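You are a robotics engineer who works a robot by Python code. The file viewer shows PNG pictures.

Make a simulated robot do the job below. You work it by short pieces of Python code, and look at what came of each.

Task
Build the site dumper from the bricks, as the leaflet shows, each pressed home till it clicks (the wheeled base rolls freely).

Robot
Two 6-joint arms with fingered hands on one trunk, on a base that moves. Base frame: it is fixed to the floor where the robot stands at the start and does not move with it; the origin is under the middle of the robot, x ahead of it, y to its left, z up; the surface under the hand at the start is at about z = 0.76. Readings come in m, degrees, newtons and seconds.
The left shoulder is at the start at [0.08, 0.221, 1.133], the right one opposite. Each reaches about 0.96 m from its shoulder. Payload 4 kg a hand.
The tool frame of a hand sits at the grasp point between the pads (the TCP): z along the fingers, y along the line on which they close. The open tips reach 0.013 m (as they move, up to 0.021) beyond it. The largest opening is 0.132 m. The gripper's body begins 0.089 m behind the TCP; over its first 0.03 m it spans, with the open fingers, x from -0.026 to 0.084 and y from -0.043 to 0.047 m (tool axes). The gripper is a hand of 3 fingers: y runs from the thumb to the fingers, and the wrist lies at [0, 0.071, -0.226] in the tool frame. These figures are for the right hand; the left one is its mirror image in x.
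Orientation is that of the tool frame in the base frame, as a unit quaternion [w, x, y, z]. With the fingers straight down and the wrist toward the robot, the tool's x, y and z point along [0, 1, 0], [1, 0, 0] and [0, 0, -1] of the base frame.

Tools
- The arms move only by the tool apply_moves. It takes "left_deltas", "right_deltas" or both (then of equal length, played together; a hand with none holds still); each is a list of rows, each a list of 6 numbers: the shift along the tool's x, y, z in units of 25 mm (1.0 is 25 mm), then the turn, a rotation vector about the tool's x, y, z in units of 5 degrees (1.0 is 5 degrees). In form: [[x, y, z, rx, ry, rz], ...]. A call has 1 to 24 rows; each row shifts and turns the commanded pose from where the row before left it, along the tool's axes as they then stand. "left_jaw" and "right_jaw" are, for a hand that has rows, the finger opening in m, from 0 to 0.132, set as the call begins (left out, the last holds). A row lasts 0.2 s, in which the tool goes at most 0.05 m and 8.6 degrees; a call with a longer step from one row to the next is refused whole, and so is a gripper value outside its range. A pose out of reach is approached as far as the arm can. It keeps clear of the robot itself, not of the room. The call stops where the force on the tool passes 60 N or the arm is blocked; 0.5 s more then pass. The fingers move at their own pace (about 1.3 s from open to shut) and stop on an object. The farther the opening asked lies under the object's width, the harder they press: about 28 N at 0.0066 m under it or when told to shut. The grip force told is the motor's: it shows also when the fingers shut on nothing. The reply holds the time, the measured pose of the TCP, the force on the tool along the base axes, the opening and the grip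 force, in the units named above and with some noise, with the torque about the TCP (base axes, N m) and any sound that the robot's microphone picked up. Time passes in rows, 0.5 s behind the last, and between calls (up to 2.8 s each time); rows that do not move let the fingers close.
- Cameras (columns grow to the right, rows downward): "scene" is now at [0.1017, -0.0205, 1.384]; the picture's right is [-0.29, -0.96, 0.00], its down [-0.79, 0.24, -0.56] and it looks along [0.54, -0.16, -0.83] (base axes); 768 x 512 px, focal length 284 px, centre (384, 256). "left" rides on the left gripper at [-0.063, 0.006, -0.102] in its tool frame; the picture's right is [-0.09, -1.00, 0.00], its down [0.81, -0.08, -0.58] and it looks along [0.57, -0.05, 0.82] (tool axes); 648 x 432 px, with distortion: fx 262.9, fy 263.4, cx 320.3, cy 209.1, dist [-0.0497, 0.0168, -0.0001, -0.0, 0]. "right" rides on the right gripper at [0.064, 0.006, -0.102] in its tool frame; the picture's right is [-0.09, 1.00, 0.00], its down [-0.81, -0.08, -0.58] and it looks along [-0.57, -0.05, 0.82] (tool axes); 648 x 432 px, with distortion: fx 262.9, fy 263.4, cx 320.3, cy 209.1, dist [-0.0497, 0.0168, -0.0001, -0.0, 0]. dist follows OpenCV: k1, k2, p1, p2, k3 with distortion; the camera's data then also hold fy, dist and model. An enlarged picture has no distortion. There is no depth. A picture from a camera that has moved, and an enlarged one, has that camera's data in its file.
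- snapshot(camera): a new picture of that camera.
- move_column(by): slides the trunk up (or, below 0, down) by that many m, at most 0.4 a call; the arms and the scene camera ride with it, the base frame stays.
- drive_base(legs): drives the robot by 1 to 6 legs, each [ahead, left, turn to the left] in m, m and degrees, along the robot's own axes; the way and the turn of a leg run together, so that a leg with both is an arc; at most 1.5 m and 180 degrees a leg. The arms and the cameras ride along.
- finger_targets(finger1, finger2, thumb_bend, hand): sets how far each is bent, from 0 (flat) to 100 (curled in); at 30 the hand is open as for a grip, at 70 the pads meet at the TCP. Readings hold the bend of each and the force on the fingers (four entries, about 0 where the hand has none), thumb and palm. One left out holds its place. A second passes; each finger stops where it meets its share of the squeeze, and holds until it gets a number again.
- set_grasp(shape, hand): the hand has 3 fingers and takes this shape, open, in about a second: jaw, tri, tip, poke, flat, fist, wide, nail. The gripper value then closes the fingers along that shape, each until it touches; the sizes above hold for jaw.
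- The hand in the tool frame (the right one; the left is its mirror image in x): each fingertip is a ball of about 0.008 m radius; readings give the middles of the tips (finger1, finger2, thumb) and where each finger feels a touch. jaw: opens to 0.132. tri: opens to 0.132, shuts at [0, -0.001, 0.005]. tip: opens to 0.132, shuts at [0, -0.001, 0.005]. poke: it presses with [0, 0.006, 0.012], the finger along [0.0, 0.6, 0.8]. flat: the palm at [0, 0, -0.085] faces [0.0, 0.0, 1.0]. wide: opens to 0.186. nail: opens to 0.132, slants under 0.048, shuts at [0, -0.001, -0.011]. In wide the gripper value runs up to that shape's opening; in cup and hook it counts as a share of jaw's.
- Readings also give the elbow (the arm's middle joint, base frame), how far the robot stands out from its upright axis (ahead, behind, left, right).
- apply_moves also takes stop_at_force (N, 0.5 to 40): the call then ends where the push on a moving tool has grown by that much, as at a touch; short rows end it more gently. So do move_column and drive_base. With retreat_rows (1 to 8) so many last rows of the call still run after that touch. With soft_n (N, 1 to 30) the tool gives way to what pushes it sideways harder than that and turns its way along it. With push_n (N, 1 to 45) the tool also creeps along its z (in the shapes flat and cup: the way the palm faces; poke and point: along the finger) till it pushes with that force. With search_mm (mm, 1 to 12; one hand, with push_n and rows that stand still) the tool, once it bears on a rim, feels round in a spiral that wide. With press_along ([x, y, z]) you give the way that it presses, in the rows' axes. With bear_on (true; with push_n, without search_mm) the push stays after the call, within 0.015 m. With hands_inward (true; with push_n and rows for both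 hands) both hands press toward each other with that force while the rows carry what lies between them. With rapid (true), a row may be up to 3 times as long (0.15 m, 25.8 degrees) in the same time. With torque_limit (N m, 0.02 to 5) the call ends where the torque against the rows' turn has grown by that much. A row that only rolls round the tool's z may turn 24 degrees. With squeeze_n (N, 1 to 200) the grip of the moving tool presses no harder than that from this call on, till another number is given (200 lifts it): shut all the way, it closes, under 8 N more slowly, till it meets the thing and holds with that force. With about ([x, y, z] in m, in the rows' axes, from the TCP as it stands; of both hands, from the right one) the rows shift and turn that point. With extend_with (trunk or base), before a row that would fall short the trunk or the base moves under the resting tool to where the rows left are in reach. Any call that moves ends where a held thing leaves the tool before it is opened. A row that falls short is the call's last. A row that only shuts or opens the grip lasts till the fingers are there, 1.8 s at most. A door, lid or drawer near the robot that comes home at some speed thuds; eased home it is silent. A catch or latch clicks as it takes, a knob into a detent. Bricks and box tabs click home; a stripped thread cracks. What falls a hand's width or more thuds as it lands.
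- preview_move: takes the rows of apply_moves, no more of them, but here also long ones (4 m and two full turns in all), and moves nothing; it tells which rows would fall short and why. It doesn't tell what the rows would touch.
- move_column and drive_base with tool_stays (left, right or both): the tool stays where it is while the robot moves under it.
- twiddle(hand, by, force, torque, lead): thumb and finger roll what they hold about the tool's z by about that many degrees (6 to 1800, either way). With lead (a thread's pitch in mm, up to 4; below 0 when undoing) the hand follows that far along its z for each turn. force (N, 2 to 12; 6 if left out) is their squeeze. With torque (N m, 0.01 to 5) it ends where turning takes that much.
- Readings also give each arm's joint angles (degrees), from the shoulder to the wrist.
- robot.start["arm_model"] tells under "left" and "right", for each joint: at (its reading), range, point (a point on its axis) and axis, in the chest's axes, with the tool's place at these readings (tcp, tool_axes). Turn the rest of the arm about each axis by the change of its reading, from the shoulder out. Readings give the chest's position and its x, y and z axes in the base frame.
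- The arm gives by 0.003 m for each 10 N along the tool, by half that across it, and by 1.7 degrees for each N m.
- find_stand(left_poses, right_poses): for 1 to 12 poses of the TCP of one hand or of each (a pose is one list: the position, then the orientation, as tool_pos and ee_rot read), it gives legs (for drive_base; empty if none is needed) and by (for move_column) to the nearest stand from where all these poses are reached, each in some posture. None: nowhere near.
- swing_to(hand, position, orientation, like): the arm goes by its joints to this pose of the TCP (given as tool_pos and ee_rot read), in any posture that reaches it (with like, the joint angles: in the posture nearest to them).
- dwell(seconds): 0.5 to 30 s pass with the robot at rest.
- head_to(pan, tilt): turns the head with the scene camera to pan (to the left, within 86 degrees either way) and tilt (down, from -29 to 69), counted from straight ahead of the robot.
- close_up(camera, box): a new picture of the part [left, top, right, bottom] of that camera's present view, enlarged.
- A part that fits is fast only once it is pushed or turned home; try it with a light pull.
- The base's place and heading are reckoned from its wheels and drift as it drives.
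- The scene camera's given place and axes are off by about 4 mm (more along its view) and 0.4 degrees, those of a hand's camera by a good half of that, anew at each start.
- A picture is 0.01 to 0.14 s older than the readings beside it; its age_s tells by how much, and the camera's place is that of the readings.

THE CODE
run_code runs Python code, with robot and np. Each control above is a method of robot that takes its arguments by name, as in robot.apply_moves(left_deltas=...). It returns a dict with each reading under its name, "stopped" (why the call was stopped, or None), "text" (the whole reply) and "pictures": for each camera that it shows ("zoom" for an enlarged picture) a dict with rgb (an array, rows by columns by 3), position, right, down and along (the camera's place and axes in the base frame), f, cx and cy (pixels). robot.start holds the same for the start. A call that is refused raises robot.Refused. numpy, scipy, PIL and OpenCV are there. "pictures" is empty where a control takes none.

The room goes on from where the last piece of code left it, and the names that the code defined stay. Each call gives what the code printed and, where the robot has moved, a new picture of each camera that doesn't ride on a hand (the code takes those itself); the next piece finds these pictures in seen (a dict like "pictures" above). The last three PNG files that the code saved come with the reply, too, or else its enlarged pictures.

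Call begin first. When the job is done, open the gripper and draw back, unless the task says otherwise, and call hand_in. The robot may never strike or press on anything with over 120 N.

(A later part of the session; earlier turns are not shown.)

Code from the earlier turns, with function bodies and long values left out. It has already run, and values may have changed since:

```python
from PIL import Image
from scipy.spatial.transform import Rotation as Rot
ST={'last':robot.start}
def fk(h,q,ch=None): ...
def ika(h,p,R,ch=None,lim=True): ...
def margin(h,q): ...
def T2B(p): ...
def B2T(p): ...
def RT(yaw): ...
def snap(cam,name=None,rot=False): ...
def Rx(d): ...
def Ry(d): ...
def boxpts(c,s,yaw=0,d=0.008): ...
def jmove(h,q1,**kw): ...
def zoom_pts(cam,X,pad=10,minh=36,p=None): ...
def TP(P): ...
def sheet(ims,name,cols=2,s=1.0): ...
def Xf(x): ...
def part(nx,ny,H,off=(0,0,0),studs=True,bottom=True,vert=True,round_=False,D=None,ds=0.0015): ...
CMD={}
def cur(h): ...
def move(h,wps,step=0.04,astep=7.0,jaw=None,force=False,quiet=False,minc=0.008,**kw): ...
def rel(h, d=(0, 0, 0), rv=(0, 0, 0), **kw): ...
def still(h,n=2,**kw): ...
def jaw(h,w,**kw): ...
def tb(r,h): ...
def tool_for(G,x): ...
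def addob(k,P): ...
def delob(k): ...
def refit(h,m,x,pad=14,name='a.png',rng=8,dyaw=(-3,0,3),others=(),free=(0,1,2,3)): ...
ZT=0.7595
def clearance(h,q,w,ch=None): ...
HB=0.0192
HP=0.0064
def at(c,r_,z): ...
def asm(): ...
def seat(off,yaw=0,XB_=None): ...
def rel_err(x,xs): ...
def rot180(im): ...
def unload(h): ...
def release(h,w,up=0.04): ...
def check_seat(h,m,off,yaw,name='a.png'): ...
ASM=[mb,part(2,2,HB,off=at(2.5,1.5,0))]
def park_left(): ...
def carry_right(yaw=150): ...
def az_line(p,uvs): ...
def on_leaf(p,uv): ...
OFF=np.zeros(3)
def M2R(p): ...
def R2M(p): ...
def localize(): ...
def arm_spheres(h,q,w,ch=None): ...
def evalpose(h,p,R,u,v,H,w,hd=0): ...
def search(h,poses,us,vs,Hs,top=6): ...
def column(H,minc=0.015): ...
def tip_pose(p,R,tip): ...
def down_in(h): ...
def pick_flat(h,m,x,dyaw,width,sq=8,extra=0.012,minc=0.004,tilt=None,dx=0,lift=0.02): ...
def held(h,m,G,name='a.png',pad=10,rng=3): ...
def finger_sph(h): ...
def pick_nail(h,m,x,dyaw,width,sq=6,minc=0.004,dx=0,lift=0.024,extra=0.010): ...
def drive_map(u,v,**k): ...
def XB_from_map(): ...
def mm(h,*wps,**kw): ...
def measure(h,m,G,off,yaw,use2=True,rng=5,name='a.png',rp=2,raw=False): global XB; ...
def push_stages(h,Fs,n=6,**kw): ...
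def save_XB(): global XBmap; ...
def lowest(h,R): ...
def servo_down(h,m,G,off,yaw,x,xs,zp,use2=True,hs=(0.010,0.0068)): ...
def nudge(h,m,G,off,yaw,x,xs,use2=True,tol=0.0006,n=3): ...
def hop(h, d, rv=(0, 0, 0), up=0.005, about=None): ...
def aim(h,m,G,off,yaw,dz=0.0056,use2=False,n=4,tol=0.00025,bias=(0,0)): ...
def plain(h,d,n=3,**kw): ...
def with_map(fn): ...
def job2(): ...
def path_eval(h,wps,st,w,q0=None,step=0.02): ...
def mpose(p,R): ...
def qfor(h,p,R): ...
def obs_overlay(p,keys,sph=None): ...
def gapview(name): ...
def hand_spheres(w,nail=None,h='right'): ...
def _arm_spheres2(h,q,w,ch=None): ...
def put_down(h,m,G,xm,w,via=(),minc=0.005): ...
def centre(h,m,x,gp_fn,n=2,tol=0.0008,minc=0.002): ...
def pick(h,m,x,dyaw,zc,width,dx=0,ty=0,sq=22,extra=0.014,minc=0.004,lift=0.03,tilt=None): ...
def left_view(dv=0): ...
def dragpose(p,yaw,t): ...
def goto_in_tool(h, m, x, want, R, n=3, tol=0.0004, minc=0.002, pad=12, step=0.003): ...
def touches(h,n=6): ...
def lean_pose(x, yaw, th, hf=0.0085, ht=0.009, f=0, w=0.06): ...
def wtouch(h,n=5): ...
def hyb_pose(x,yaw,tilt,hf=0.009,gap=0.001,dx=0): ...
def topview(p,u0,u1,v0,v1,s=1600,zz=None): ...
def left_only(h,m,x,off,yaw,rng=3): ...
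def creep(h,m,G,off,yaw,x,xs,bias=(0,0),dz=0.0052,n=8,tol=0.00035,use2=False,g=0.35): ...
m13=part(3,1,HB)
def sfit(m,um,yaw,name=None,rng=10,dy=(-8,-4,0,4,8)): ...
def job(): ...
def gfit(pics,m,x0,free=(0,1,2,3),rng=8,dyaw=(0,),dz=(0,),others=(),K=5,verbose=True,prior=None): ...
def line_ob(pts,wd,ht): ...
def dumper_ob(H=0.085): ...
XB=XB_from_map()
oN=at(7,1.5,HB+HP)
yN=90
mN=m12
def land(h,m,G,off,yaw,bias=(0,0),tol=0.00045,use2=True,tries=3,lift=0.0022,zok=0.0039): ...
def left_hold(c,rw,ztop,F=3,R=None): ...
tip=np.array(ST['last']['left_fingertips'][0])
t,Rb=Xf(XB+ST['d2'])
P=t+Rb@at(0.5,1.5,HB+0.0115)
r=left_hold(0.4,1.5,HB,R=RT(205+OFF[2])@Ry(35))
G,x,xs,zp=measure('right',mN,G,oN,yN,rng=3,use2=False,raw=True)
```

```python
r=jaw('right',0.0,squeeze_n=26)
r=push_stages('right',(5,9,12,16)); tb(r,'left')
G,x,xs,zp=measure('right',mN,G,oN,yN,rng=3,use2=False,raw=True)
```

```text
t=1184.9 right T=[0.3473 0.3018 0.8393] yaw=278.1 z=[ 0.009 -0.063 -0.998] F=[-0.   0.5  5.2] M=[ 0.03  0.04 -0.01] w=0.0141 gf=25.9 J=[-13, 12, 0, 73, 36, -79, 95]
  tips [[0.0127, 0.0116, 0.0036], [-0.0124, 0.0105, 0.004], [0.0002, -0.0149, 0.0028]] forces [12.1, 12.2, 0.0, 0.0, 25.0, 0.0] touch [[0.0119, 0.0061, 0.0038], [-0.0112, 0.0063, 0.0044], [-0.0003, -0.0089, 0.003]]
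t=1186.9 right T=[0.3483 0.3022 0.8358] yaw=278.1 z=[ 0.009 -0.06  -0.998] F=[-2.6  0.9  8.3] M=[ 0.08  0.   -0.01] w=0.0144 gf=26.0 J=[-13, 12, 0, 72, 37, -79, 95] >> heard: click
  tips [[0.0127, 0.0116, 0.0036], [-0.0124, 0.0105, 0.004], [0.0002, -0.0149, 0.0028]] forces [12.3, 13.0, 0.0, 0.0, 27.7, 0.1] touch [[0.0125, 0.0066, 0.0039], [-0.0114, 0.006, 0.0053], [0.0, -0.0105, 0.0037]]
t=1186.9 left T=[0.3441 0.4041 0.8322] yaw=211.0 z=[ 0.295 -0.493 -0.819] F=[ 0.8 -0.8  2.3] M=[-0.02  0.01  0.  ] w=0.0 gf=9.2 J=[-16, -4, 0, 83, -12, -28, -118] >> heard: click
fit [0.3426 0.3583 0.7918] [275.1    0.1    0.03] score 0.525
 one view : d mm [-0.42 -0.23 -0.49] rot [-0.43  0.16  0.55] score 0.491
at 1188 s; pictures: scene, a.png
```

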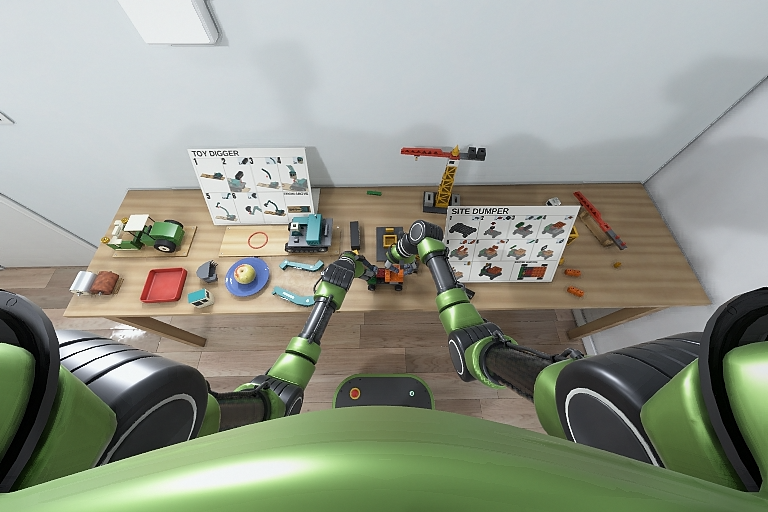

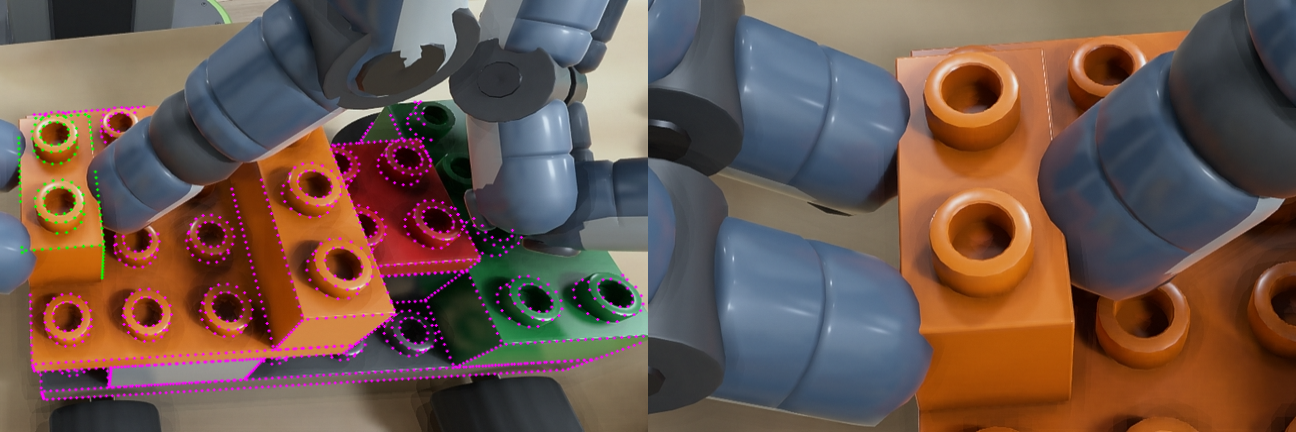

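```python
unload('right')
CMD.pop('left',None); r=rel('left',(0,0,0.012),step=0.004,minc=0.005)
r=mm('left',(0.33,0.41,0.87,RT(210)@Ry(30)),(0.29,0.48,0.87,RT(215)@Ry(25)),step=0.02)
r=release('right',0.025,0.07)
ASM.append(part(1,2,HB,off=oN)); save_XB()
r=jaw('left',0.132,squeeze_n=200)
def job():
    for yaw,c in ((0,(0.392,0.266)),(180,(0.344,0.266))):
        print('place yaw',yaw)
        search('right',[((c[0],c[1],0.838),RT(yaw),0.03),((c[0],c[1],0.885),RT(yaw),0.03)],(-0.3,-0.25,-0.2,-0.15,-0.1,-0.05,0),(0.1,0.2,0.315,0.4,0.5,0.6),(1.38,1.44,1.5,1.56,1.58),top=6)
o=OFF.copy(); OFF[:]=0
try: job()
finally: OFF[:]=o
snap('left','l.png',True)
```

```text
t=1190.7 right T=[0.3482 0.3017 0.8361] yaw=278.1 z=[ 0.007 -0.06  -0.998] F=[0.5 0.7 0.5] M=[ 0.02 -0.03  0.01] w=0.0144 gf=26.5 J=[-13, 12, 0, 72, 37, -79, 95]
t=1192.6 left T=[0.3438 0.4059 0.8434] yaw=211.0 z=[ 0.295 -0.492 -0.819] F=[-0.7 -0.2  0. ] M=[0.03 0.04 0.02] w=0.0 gf=9.9 J=[-16, -5, 0, 86, -11, -30, -119]
t=1195.4 left T=[0.246  0.5189 0.8698] yaw=220.9 z=[ 0.277 -0.321 -0.906] F=[ 0.5 -0.2  0.7] M=[-0.01  0.03  0.02] w=0.0 gf=10.2 J=[-5, -20, 0, 107, -14, -42, -124]
t=1195.4 right T=[0.348  0.3014 0.8366] yaw=278.1 z=[ 0.007 -0.062 -0.998] F=[-0.2  0.8 -0.5] M=[ 0.02  0.01 -0.02] w=0.0144 gf=26.5 J=[-13, 12, 0, 72, 37, -79, 95]
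t=1201.1 right T=[0.3487 0.3015 0.9076] yaw=278.1 z=[ 0.007 -0.062 -0.998] F=[ 0.3 -0.4  0.3] M=[-0.01 -0.01 -0.03] w=0.0247 gf=0.1 J=[-13, 11, 0, 85, 36, -89, 102]
XBmap [  0.3688   0.3099   0.7918 269.0684   0.       0.    ]
place yaw 0
   0.54 (0, 0.2, 1.58, 8, ('mast2', (0.03, 'hand')), 36, [-37, 26, 0, 36, 23, -95, 32])
   0.27 (-0.1, 0.6, 1.58, 4, ('mast2', (0.03, 'hand')), 24, [13, 33, 0, 24, -8, -95, -11])
   0.27 (0, 0.1, 1.5, 4, ('mast2', (0.03, 'hand')), 41, [-45, 32, 0, 41, 28, -102, 44])
   0.27 (0, 0.2, 1.56, 4, ('mast2', (0.03, 'hand')), 46, [-37, 22, 0, 46, 23, -101, 34])
   0.2 (-0.1, 0.315, 1.56, 3, ('mast2', (0.03, 'hand')), 27, [-20, 33, 0, 27, 13, -98, 17])
   0.2 (-0.1, 0.4, 1.58, 3, ('mast2', (0.03, 'hand')), 28, [-10, 30, 0, 28, 7, -98, 9])
place yaw 180
   2.39 (-0.1, 0.2, 1.5, 42, ('mast2', (0.071, 'hand')), 79, [-44, 6, 0, 79, -32, -58, -125])
   2.39 (-0.1, 0.1, 1.44, 40, ('mast2', (0.071, 'hand')), 75, [-53, 17, 0, 75, -33, -68, -121])
   2.39 (0, 0.1, 1.5, 40, ('mast2', (0.071, 'hand')), 75, [-63, 9, 0, 75, -38, -69, -107])
   2.39 (-0.15, 0.2, 1.5, 38, ('mast2', (0.071, 'hand')), 72, [-40, 12, 0, 72, -30, -55, -129])
   2.39 (-0.1, 0.2, 1.44, 37, ('mast2', (0.071, 'hand')), 91, [-44, 4, 0, 91, -29, -67, -131])
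   2.39 (-0.15, 0.1, 1.38, 36, ('mast2', (0.071, 'hand')), 77, [-48, 22, 0, 77, -30, -73, -129])
at 1203 s; pictures: scene, l.png
```

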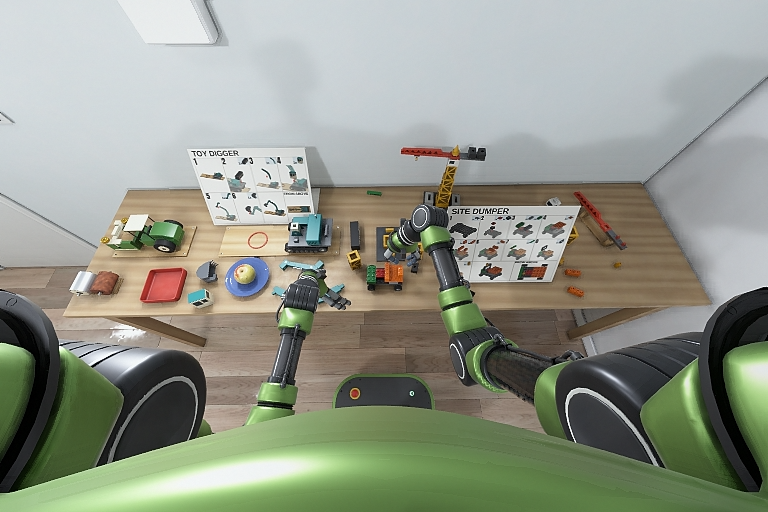

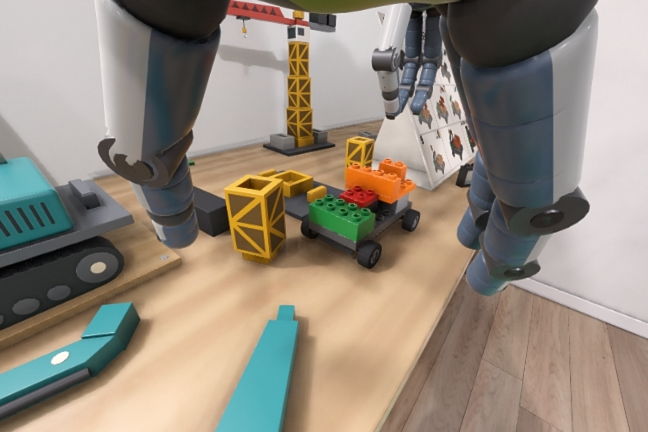

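```python
r=park_left(); dumper_ob()
r=mm('right',(0.37,0.28,0.98,272))
qa=np.array([-14,8,0,105,-25,-92,-145.]); print(B2T(fk('right',qa)[0]))
r=jmove('right',qa)
r=carry_right(160)
r=drive_map(-0.16,-0.36)
xA,i1=sfit(m13,(0.307,-0.377),62,dy=(-12,-8,-4,0,4,8,12)); xBm,i2=sfit(m13,(0.383,-0.394),82)
sheet([i1,i2],'a.png',2)
```

```text
t=1208.7 left T=[-0.0676  0.9834  1.1802] yaw=288.2 z=[ 0.072  0.03  -0.997] F=[ 0.5  0.7 -0.4] M=[ 0.01 -0.02  0.03] w=0.1316 gf=0.1 J=[76, 17, 0, 128, -14, -106, -160]
t=1210.4 right T=[0.348  0.3282 0.9838] yaw=278.1 z=[ 0.003 -0.005 -1.   ] F=[-0.8  0.2 -1.1] M=[-0.02  0.02 -0.03] w=0.0247 gf=0.1 J=[-14, 13, 0, 95, 39, -96, 110]
[0.3448 0.2059 0.9978]
t=1222.5 right T=[0.345  0.2047 0.997 ] yaw=156.2 z=[-0.182 -0.043 -0.982] F=[ 0.5 -0.1 -0.2] M=[-0.02  0.03  0.01] w=0.0247 gf=0.0 J=[-14, 8, 0, 105, -25, -92, -145]
t=1223.8 right T=[0.293  0.1921 1.0963] yaw=159.6 z=[-0.001 -0.001 -1.   ] F=[-0.3  0.1  0. ] M=[0.01 0.01 0.  ] w=0.0247 gf=0.1 J=[-15, 0, 0, 132, -25, -99, -150]
stand (array([-0.1098, -0.3412]), 6.700000000000001) None
localize [17.62 67.12  6.29] inliers 172 of 278
 map stand [-0.159  -0.3454]
fit [ 0.3619 -0.3231  0.7595] [68.44  0.    0.  ] score 0.523
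 map [ 0.3119 -0.379   0.7595 62.1482]
fit [ 0.4387 -0.3279  0.7595] [86.41  0.    0.  ] score 0.552
 map [ 0.3877 -0.3922  0.7595 80.1275]
at 1228 s; pictures: scene, a.png
```

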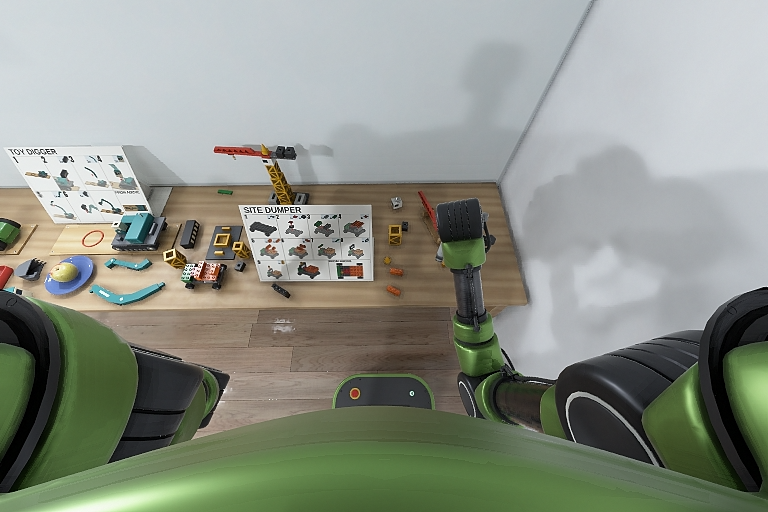

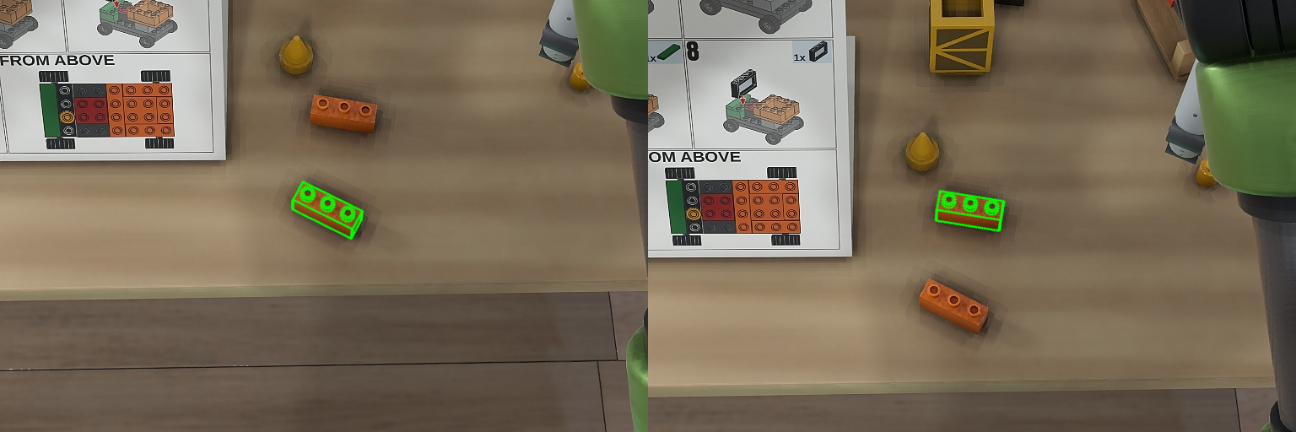

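```python
addob('cone',boxpts((0.435,-0.356,ZT+0.018),(0.028,0.028,0.036))); addob('b13',boxpts((xBm[0],xBm[1],ZT+0.012),(0.048,0.016,0.024),xBm[3]))
r=mm('right',(xA[0],xA[1]-0.03,0.95,xA[3]+90),(xA[0],xA[1],0.85,xA[3]+90),jaw=0.034,squeeze_n=200); r=still('right')
x=np.r_[M2R(xA[:3]),xA[3]+OFF[2],0,0]; x,z=refit('right',m13,x,rng=10)
G=pick('right',m13,x,90,0.016,0.016,dx=-0.005,sq=20,extra=0.014)
```

```text
t=1230.2 right T=[ 0.3613 -0.3224  0.8498] yaw=158.4 z=[-0.003  0.    -1.   ] F=[ 0.6 -0.2 -0.8] M=[-0.01 -0.    0.05] w=0.0341 gf=0.0 J=[-34, 2, 0, 86, -37, -71, -111]
fit [ 0.36   -0.3272  0.7596] [68.35  0.    0.  ] score 0.602
fit [ 0.3604 -0.3273  0.7595] [68.28  0.    0.  ] score 0.565
t=1234.7 right T=[ 0.3625 -0.3247  0.7811] yaw=158.4 z=[-0.06   0.024 -0.998] F=[-0.4  0.2  0.4] M=[0.   0.   0.01] w=0.0308 gf=0.0 J=[-32, 6, 0, 71, -36, -61, -107]
fit [ 0.36   -0.327   0.7597] [68.32  0.    0.  ] score 0.560
 centre err mm [ 0.4  2.1 -0.8]
fit [ 0.36   -0.3276  0.7599] [68.31  0.    0.  ] score 0.567
 centre err mm [-0.1  0.4 -0.8]
t=1238.0 right T=[ 0.3628 -0.323   0.7813] yaw=158.4 z=[-0.059  0.027 -0.998] F=[-0.2 -0.3  0.5] M=[ 0.03  0.03 -0.01] w=0.0141 gf=20.0 J=[-32, 6, 0, 70, -36, -61, -107]
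  tips [[0.0114, 0.0116, 0.0058], [-0.0125, 0.0127, 0.0051], [0.0002, -0.0136, 0.0026]] forces [9.4, 8.6, 0.0, 0.0, 17.9, 0.0] touch [[0.0109, 0.007, 0.0041], [-0.012, 0.0082, 0.0044], [0.0003, -0.0087, 0.003]]
t=1239.4 right T=[ 0.3614 -0.3227  0.8116] yaw=158.4 z=[-0.059  0.027 -0.998] F=[-0.3  0.4 -0.1] M=[-0.03 -0.01  0.  ] w=0.0141 gf=19.7 J=[-32, 4, 0, 78, -34, -66, -110]
fit [ 0.3609 -0.326   0.7922] [71.12 -0.   -1.71] score 0.535
 in hand [ 0.0043 -0.0012  0.0202] up [ 0.009  0.092 -0.996] X [-0.999  0.047 -0.005]
at 1240 s; pictures: scene, a.png, b.png
```

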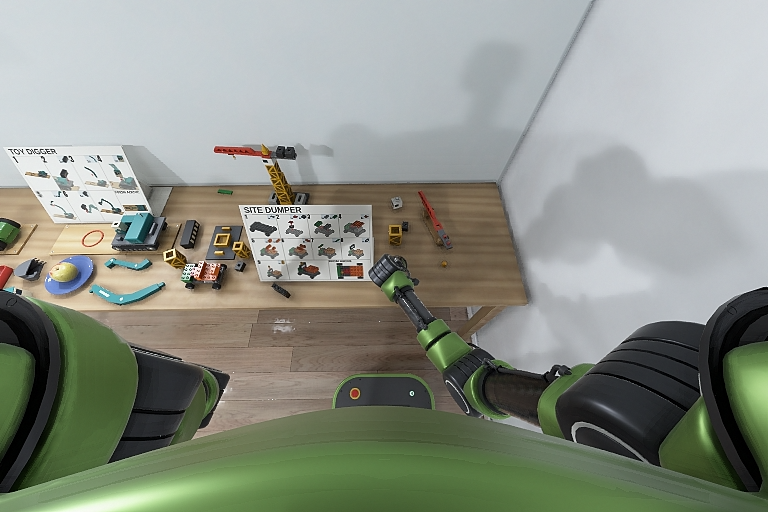

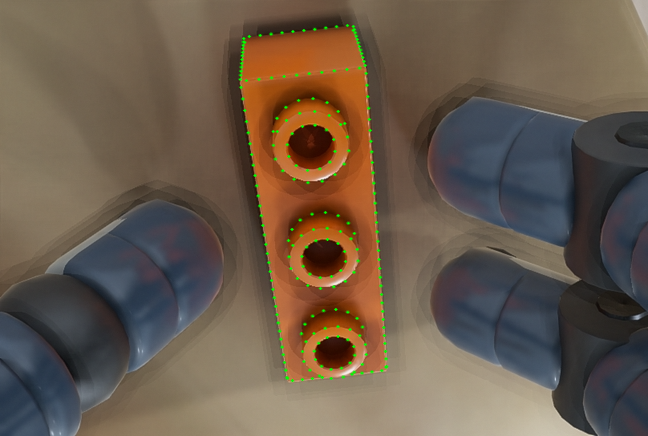

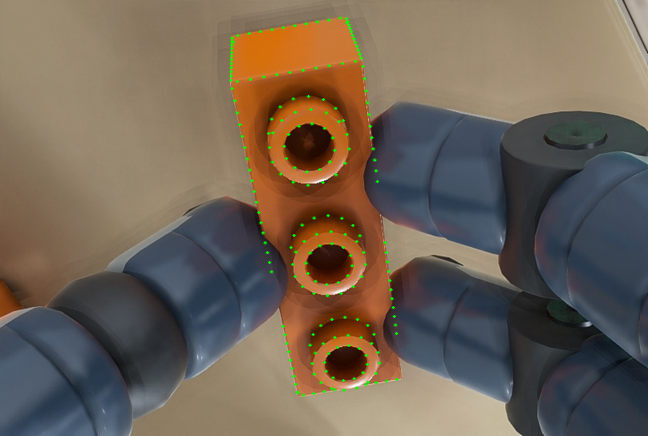

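```python
r=mm('right',(0.32,-0.42,0.92,155),(0.33,-0.44,1.10,160),step=0.03)
r=drive_map(-0.15,0.315); 
G,x,z=held('right',m13,G,None)
XB=XB_from_map(); oN=at(6,0,HB+HP); yN=180; mN=m13
xs=seat(oN,yN); tp,tR=tool_for(G,xs)
r=move('right',[(tp+[0,0,0.15],tR)],step=0.03,astep=5); delob('dumper')
r=move('right',[(tp+[0,0,0.042],tR)],step=0.02,astep=5); r=still('right')
r=left_view(); r=still('left')
G,x,xs,zp=measure('right',mN,G,oN,yN,rng=8)
```

```text
t=1242.4 right T=[ 0.3852 -0.3809  1.0998] yaw=165.8 z=[ 0.003  0.003 -1.   ] F=[0.7 0.4 0. ] M=[-0.01 -0.02 -0.04] w=0.014 gf=19.6 J=[-24, 7, 0, 124, -27, -99, -147]
stand (array([-0.1645,  0.3026]), 6.9) None
localize [22.31 68.4   7.12] inliers 141 of 212
 map stand [-0.1419  0.3082]
fit [0.3296 0.2633 1.0796] [78.69  0.   -4.47] score 0.536
 in hand [ 0.0043 -0.0012  0.0198] up [ 0.017  0.075 -0.997] X [-0.999  0.038 -0.014]
t=1249.0 right T=[0.3193 0.3297 0.9865] yaw=183.9 z=[-0.072 -0.025 -0.997] F=[-0.2  0.2 -0.2] M=[-0.01  0.04  0.  ] w=0.014 gf=20.1 J=[-29, 5, 0, 107, -19, -81, -150]
t=1250.8 right T=[0.3215 0.33   0.8799] yaw=183.7 z=[-0.074 -0.018 -0.997] F=[ 0.7 -0.1  0. ] M=[0.04 0.   0.  ] w=0.014 gf=20.3 J=[-29, 3, 0, 91, -21, -64, -144]
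t=1255.4 left T=[0.2437 0.5252 0.8629] yaw=222.1 z=[ 0.284 -0.312 -0.907] F=[-0.  -0.3 -1. ] M=[-0.01 -0.    0.  ] w=0.1316 gf=0.0 J=[-3, -21, 0, 106, -13, -40, -127]
fit [0.3414 0.3676 0.7928] [276.2   -0.1   -0.16] score 0.590
 one view : d mm [ 1.26 -0.01 42.42] rot [ 0.11  1.05 -0.32] score 0.557
fit [0.3423 0.3693 0.7905] [276.44  -0.13   0.36] score 0.540
 two views: d mm [ 1.15 -0.09 42.83] rot [ 0.5   1.39 -0.17]
at 1256 s; pictures: scene, a.png
```

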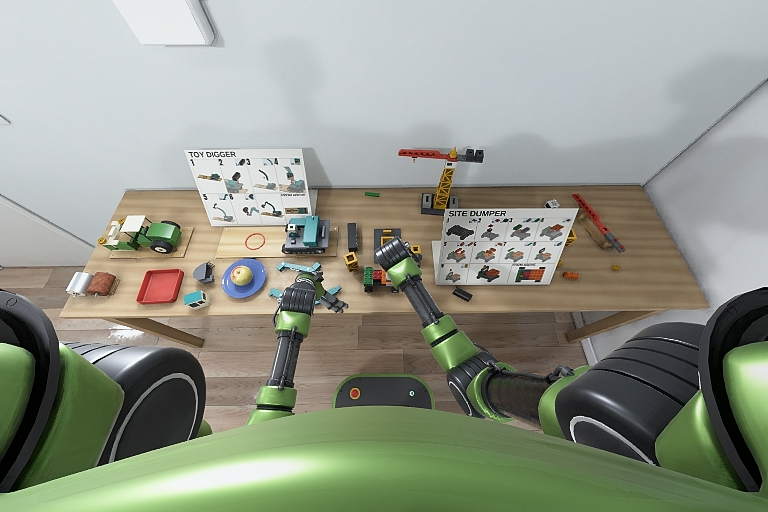

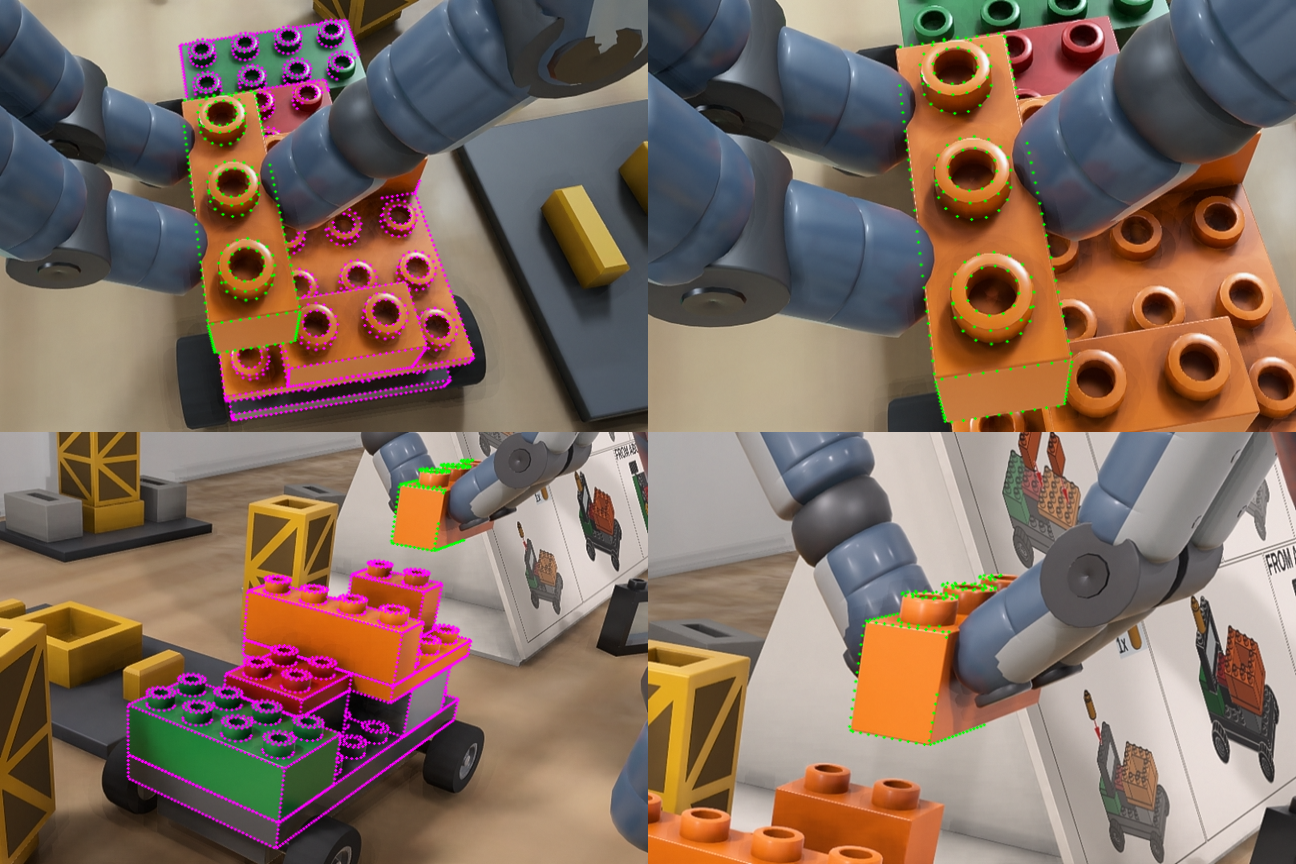

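```python
def descend(h,m,G,off,yaw,x,xs,bias,hs,use2=True):
    for k,dz in enumerate(hs):
        d,rv=rel_err(x,xs); rv=np.where(np.abs(rv)>[0.4,0.4,0.25],rv,0)*0.8; g=0.9 if k==0 else 0.6
        dd=np.r_[-(d[:2]-bias)*g,dz-d[2]]; p,R=cur(h); D=Rot.from_rotvec(np.radians(T2B(-rv))).as_matrix(); p2=p+T2B(dd)+(D-np.eye(3))@(-R@G[0])
        r=move(h,[(p2,D@R)],step=0.002,stop_at_force=2.5,minc=0.002,quiet=True); r=still(h,2)
        G,x,xs,zp=measure(h,m,G,off,yaw,use2=use2,rng=3,name='a.png' if k==len(hs)-1 else None,raw=True)
        if np.linalg.norm(r[h+'_contact_force'])>2.5: print('contact'); break
    return G,x,xs
G,x,xs=descend('right',mN,G,oN,yN,x,xs,np.array([-0.0016,-0.0016]),(0.027,0.0215,0.013,0.0062))
```

```text
fit [0.3402 0.3675 0.7924] [276.26  -0.08  -0.31] score 0.591
 one view : d mm [-1.17 -1.06 25.75] rot [-0.32  0.26 -0.26] score 0.575
fit [0.3418 0.3688 0.7918] [276.41  -0.1    0.44] score 0.534
 two views: d mm [-1.39 -1.16 26.06] rot [-0.11  0.86  0.  ]
fit [0.3402 0.367  0.7917] [276.24  -0.03  -0.02] score 0.595
 one view : d mm [-0.66 -0.36 20.78] rot [-0.32 -0.74 -0.31] score 0.566
fit [0.3419 0.3687 0.7917] [276.36  -0.08   0.43] score 0.534
 two views: d mm [-0.75 -0.49 21.11] rot [-0.32 -0.54 -0.15]
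fit [0.3403 0.3676 0.7929] [276.21   0.01  -0.03] score 0.597
 one view : d mm [-0.78 -1.73 13.41] rot [-0.34 -0.11 -0.24] score 0.571
fit [0.3424 0.3678 0.7913] [276.27  -0.16   0.39] score 0.524
 two views: d mm [-0.82 -1.91 13.79] rot [-0.39 -0.04 -0.14]
fit [0.3417 0.3675 0.792 ] [276.16   0.    -0.18] score 0.601
 one view : d mm [-1.22 -1.6   4.77] rot [-0.29 -0.05 -0.25] score 0.561
fit [0.3421 0.3682 0.7916] [276.36  -0.13   0.33] score 0.528
 two views: d mm [-1.18 -1.72  4.94] rot [-0.4  -0.18 -0.27]
at 1265 s; pictures: scene, a.png
```

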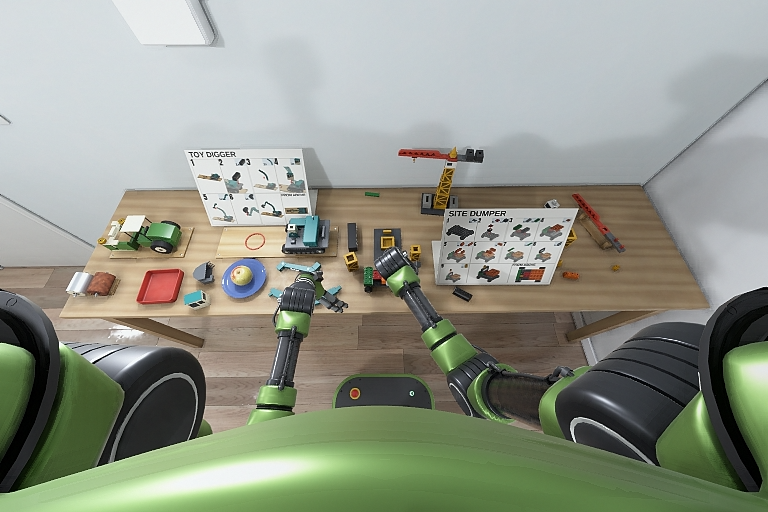

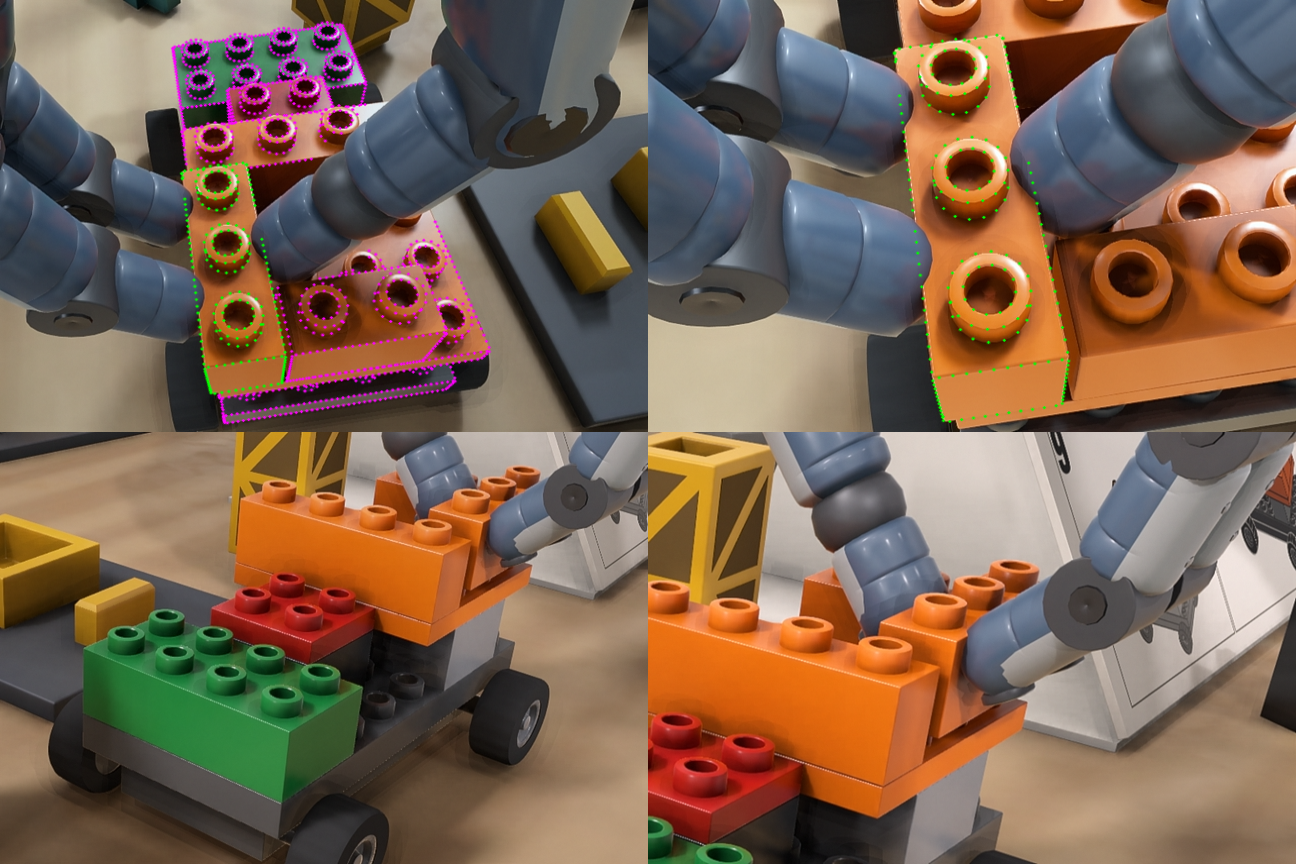

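```python
G,x,xs=creep('right',mN,G,oN,yN,x,xs,dz=0.0050,use2=True,tol=0.0004,n=10)
d,rv=rel_err(x,xs)
if np.abs(d[:2]).max()<0.0006:
    r=plain('right',(0,0,-(d[2]-0.0026)),n=4)
G,x,xs,zp=measure('right',mN,G,oN,yN,rng=3,raw=True)
```

```text
fit [0.3395 0.3677 0.7914] [276.22  -0.02  -0.21] score 0.606
 one view : d mm [-0.5  -1.02  6.08] rot [-0.33 -0.08 -0.3 ] score 0.586
fit [0.3422 0.3682 0.7917] [276.35  -0.13   0.37] score 0.528
 two views: d mm [-0.49 -1.12  6.28] rot [-0.39 -0.15 -0.27]
fit [0.3412 0.3686 0.7922] [276.15  -0.01  -0.22] score 0.603
 one view : d mm [-1.19 -0.97  5.59] rot [-0.35 -0.06 -0.31] score 0.580
fit [0.342  0.3683 0.7917] [276.38  -0.11   0.37] score 0.529
 two views: d mm [-1.17 -1.02  5.72] rot [-0.36 -0.13 -0.3 ]
fit [0.3394 0.3672 0.7919] [276.25   0.07  -0.25] score 0.605
 one view : d mm [-1.23 -0.54  4.88] rot [-0.34 -0.15 -0.34] score 0.593
fit [0.3421 0.3681 0.7916] [276.36  -0.15   0.37] score 0.528
 two views: d mm [-1.22 -0.64  5.11] rot [-0.37 -0.22 -0.31]
fit [0.3389 0.3673 0.7927] [276.24  -0.04  -0.25] score 0.601
 one view : d mm [-0.71 -0.06  4.98] rot [-0.42 -0.09 -0.25] score 0.584
fit [0.3422 0.368  0.7916] [276.34  -0.15   0.34] score 0.528
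 two views: d mm [-0.7  -0.14  5.2 ] rot [-0.41 -0.18 -0.21]
fit [0.3386 0.367  0.7923] [276.28  -0.    -0.22] score 0.603
 one view : d mm [-0.29 -0.21  4.87] rot [-0.42 -0.36 -0.29] score 0.585
fit [0.3423 0.3677 0.7915] [276.29  -0.2    0.32] score 0.525
 two views: d mm [-0.38 -0.29  5.08] rot [-0.43 -0.13 -0.25]
t=1268.9 right T=[0.3195 0.3278 0.8405] yaw=183.7 z=[-0.053 -0.026 -0.998] F=[-0.7 -0.3  3.1] M=[0.   0.03 0.01] w=0.014 gf=20.6 J=[-30, 3, 0, 84, -24, -58, -140]
fit [0.3401 0.3675 0.7924] [276.22  -0.05  -0.17] score 0.600
 one view : d mm [-0.06  0.24  3.02] rot [-0.14  0.58 -0.27] score 0.590
fit [0.3423 0.3672 0.7913] [276.35  -0.17   0.36] score 0.527
 two views: d mm [0.05 0.13 3.31] rot [-0.14  0.23 -0.32]
at 1269 s; pictures: scene, a.png
```

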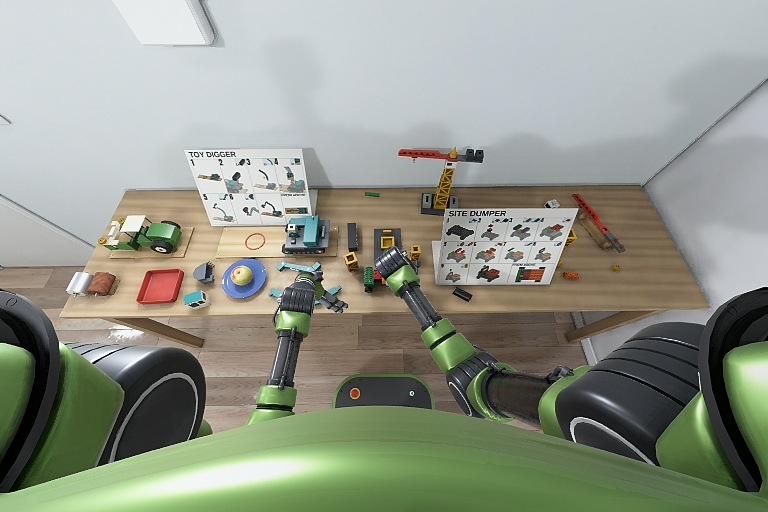

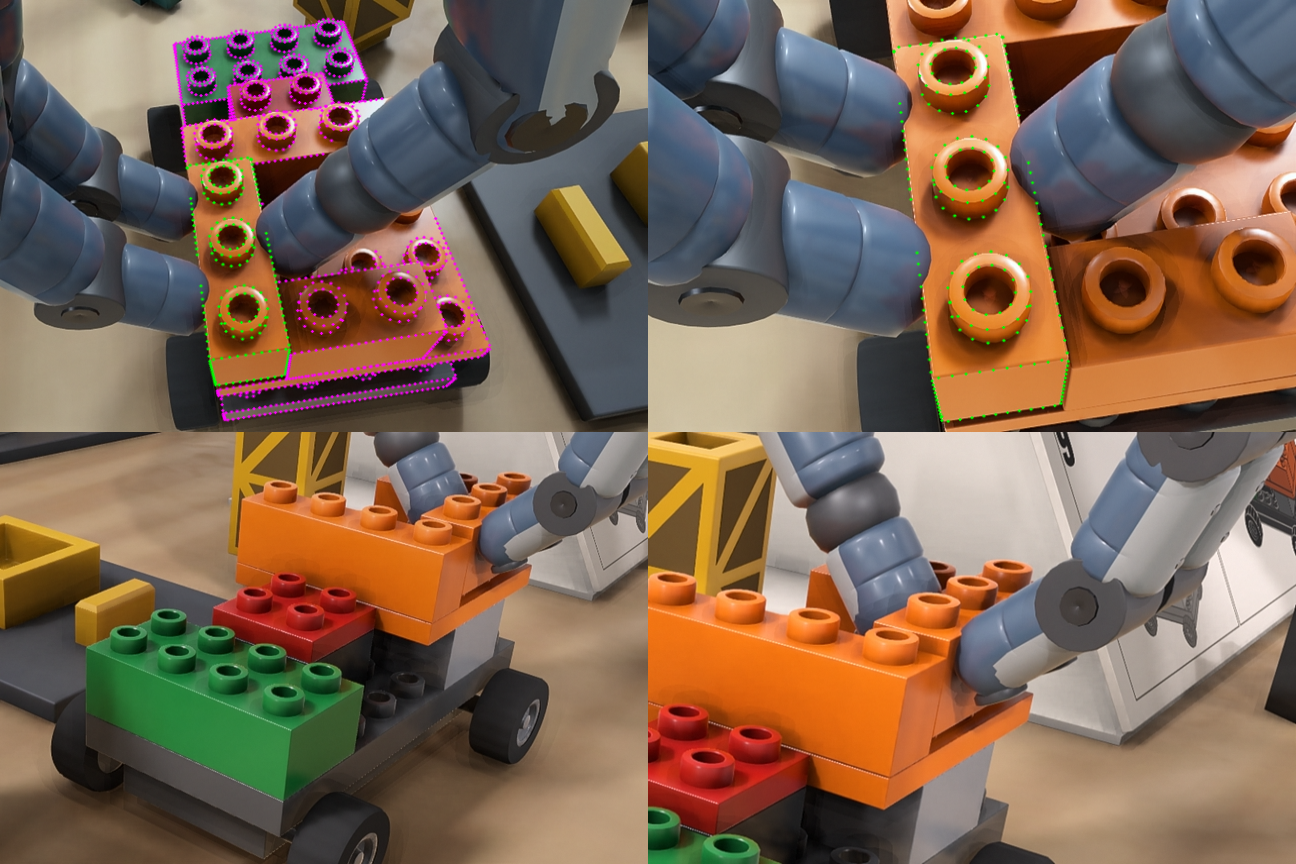

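```python
r=jaw('right',0.0,squeeze_n=28)
r=push_stages('right',(7,12,16,20))
G,x,xs,zp=measure('right',mN,G,oN,yN,rng=3,raw=True)
```

```text
t=1270.9 right T=[0.3207 0.3285 0.8387] yaw=183.7 z=[-0.052 -0.025 -0.998] F=[-0.8  0.3  8.4] M=[-0.01  0.05  0.  ] w=0.0143 gf=28.1 J=[-30, 3, 0, 84, -24, -57, -140]
  tips [[0.0114, 0.012, 0.0038], [-0.0123, 0.0127, 0.0039], [-0.0001, -0.0139, 0.0029]] forces [15.0, 13.0, 0.0, 0.0, 26.2, 0.1] touch [[0.0114, 0.0072, 0.0042], [-0.0112, 0.0081, 0.0039], [-0.0001, -0.0079, 0.0031]]
t=1272.5 right T=[0.3203 0.3281 0.8365] yaw=183.9 z=[-0.049 -0.024 -0.999] F=[-3.1 -1.  10.1] M=[ 0.03  0.06 -0.02] w=0.0144 gf=28.0 J=[-30, 3, 0, 83, -24, -57, -140]
  tips [[0.0114, 0.012, 0.0038], [-0.0123, 0.0127, 0.0039], [-0.0001, -0.0139, 0.0029]] forces [15.2, 13.6, 0.1, 0.0, 26.8, 0.1] touch [[0.0104, 0.0071, 0.0039], [-0.0119, 0.009, 0.0038], [-0.0005, -0.0082, 0.0027]]
t=1273.9 right T=[0.3203 0.331  0.8359] yaw=183.9 z=[-0.049 -0.024 -0.999] F=[-3.4 -0.7 15.2] M=[0.03 0.08 0.05] w=0.015 gf=28.5 J=[-30, 4, 0, 82, -24, -56, -140]
  tips [[0.0114, 0.012, 0.0038], [-0.0123, 0.0127, 0.0039], [-0.0007, -0.0142, 0.0018]] forces [16.2, 15.2, 0.0, 0.0, 27.4, 0.1] touch [[0.0111, 0.007, 0.0036], [-0.0121, 0.0081, 0.0036], [0.0, -0.008, 0.0035]]
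t=1275.3 right T=[0.3206 0.3309 0.8356] yaw=183.9 z=[-0.048 -0.023 -0.999] F=[-3.  -0.5 19.6] M=[0.03 0.08 0.06] w=0.0155 gf=28.0 J=[-30, 4, 0, 82, -24, -56, -140]
  tips [[0.0114, 0.012, 0.0038], [-0.0123, 0.0127, 0.0039], [0.0003, -0.0131, 0.0019]] forces [15.4, 15.9, 0.0, 0.0, 28.5, 0.1] touch [[0.011, 0.0067, 0.0041], [-0.0123, 0.0072, 0.0039], [-0.0001, -0.0082, 0.0018]]
fit [0.3407 0.3681 0.7929] [276.25   0.02  -0.22] score 0.601
 one view : d mm [-0.07  0.38 -0.4 ] rot [ 0.61 -0.01 -0.18] score 0.581
fit [0.3431 0.3695 0.7901] [276.56  -0.05   0.21] score 0.524
 two views: d mm [-0.04  0.17 -0.19] rot [ 0.34 -0.12 -0.18]
at 1275 s; pictures: scene, a.png
```

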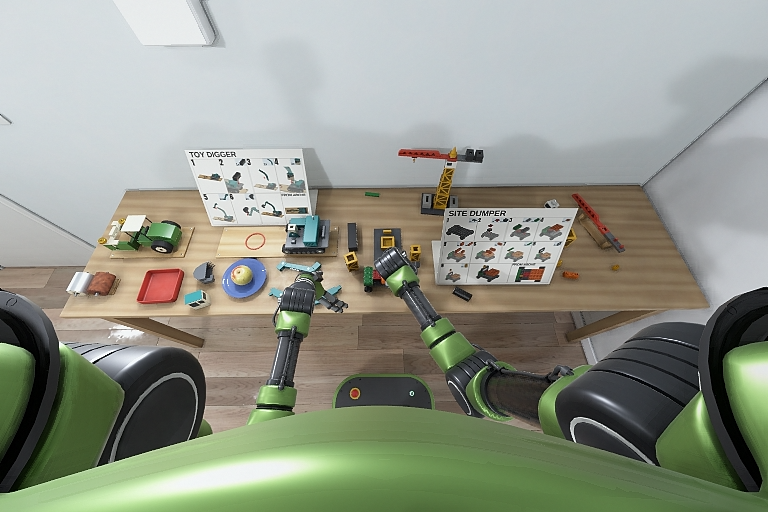

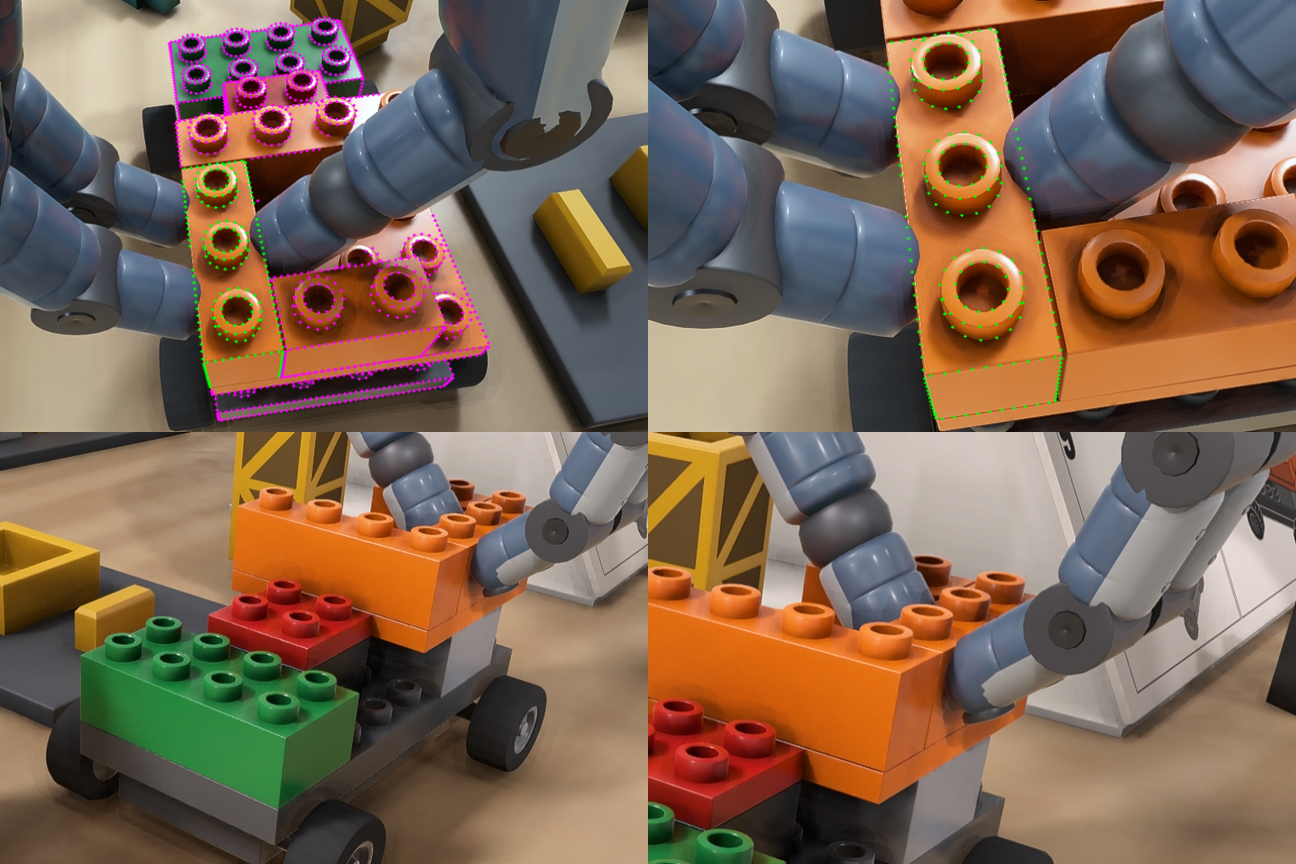

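```python
print(ST['last']['text'][-400:])
r=push_stages('right',(24,28))
G,x,xs,zp=measure('right',mN,G,oN,yN,rng=3,raw=True)
t,Rb=Xf(XB+ST['d2']); z=zoom_pts('left',TP(np.array([t+Rb@at(c,-0.5,zz) for c in (4,7.6) for zz in (HB,HB+HP+HB)])),3,minh=30); Image.fromarray(rot180(z['rgb'])).save('b.png')
```

```text
3, -139.7]
right_elbow: [0.0258, 0.1235, 1.1279]
right joints allow a turn about the tool's z of: [320.0, -20.0]
trunk travel left (down, up): [-0.75, 0.09]
robot x, y, heading: [-0.0759, 0.336, -8.9]
stands out: [0.55, 0.29, 0.296, 0.318]
chest position: [-0.0779, 0.3359, 1.4984]
chest axes: [[0.9884, -0.1521, 0.0004], [0.1521, 0.9884, -0.0005], [-0.0004, 0.0005, 1.0]]
head pan, tilt: [0.0, 62.0]
t=1276.8 right T=[0.3213 0.3307 0.8344] yaw=183.9 z=[-0.047 -0.021 -0.999] F=[-4.2  0.2 24.7] M=[-0.01  0.09  0.  ] w=0.0157 gf=28.2 J=[-30, 4, 0, 82, -24, -56, -140]
  tips [[0.0114, 0.012, 0.0038], [-0.0123, 0.0127, 0.0039], [0.0003, -0.0131, 0.0019]] forces [16.6, 16.3, 0.1, 0.0, 31.2, 0.0] touch [[0.0114, 0.0075, 0.0043], [-0.0112, 0.0083, 0.0041], [0.0005, -0.0084, 0.0033]]
t=1278.3 right T=[0.3216 0.3312 0.8342] yaw=184.0 z=[-0.043 -0.023 -0.999] F=[-5.3 -0.1 27.1] M=[-0.    0.12  0.01] w=0.016 gf=27.8 J=[-30, 4, 0, 82, -24, -56, -139]
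  tips [[0.0113, 0.0139, 0.0033], [-0.0116, 0.0138, 0.0039], [0.0003, -0.0131, 0.0019]] forces [17.3, 16.7, 0.0, 0.1, 31.8, 0.0] touch [[0.0104, 0.007, 0.0046], [-0.0126, 0.01, 0.0038], [0.0004, -0.0074, 0.0031]]
fit [0.3411 0.3687 0.7917] [276.37   0.06  -0.16] score 0.601
 one view : d mm [-0.04  0.39 -0.46] rot [ 0.62 -0.04 -0.17] score 0.584
fit [0.342  0.3707 0.7912] [276.49  -0.17   0.29] score 0.526
 two views: d mm [-0.01  0.18 -0.24] rot [ 0.36 -0.14 -0.16]
at 1279 s; pictures: scene, a.png, b.png
```

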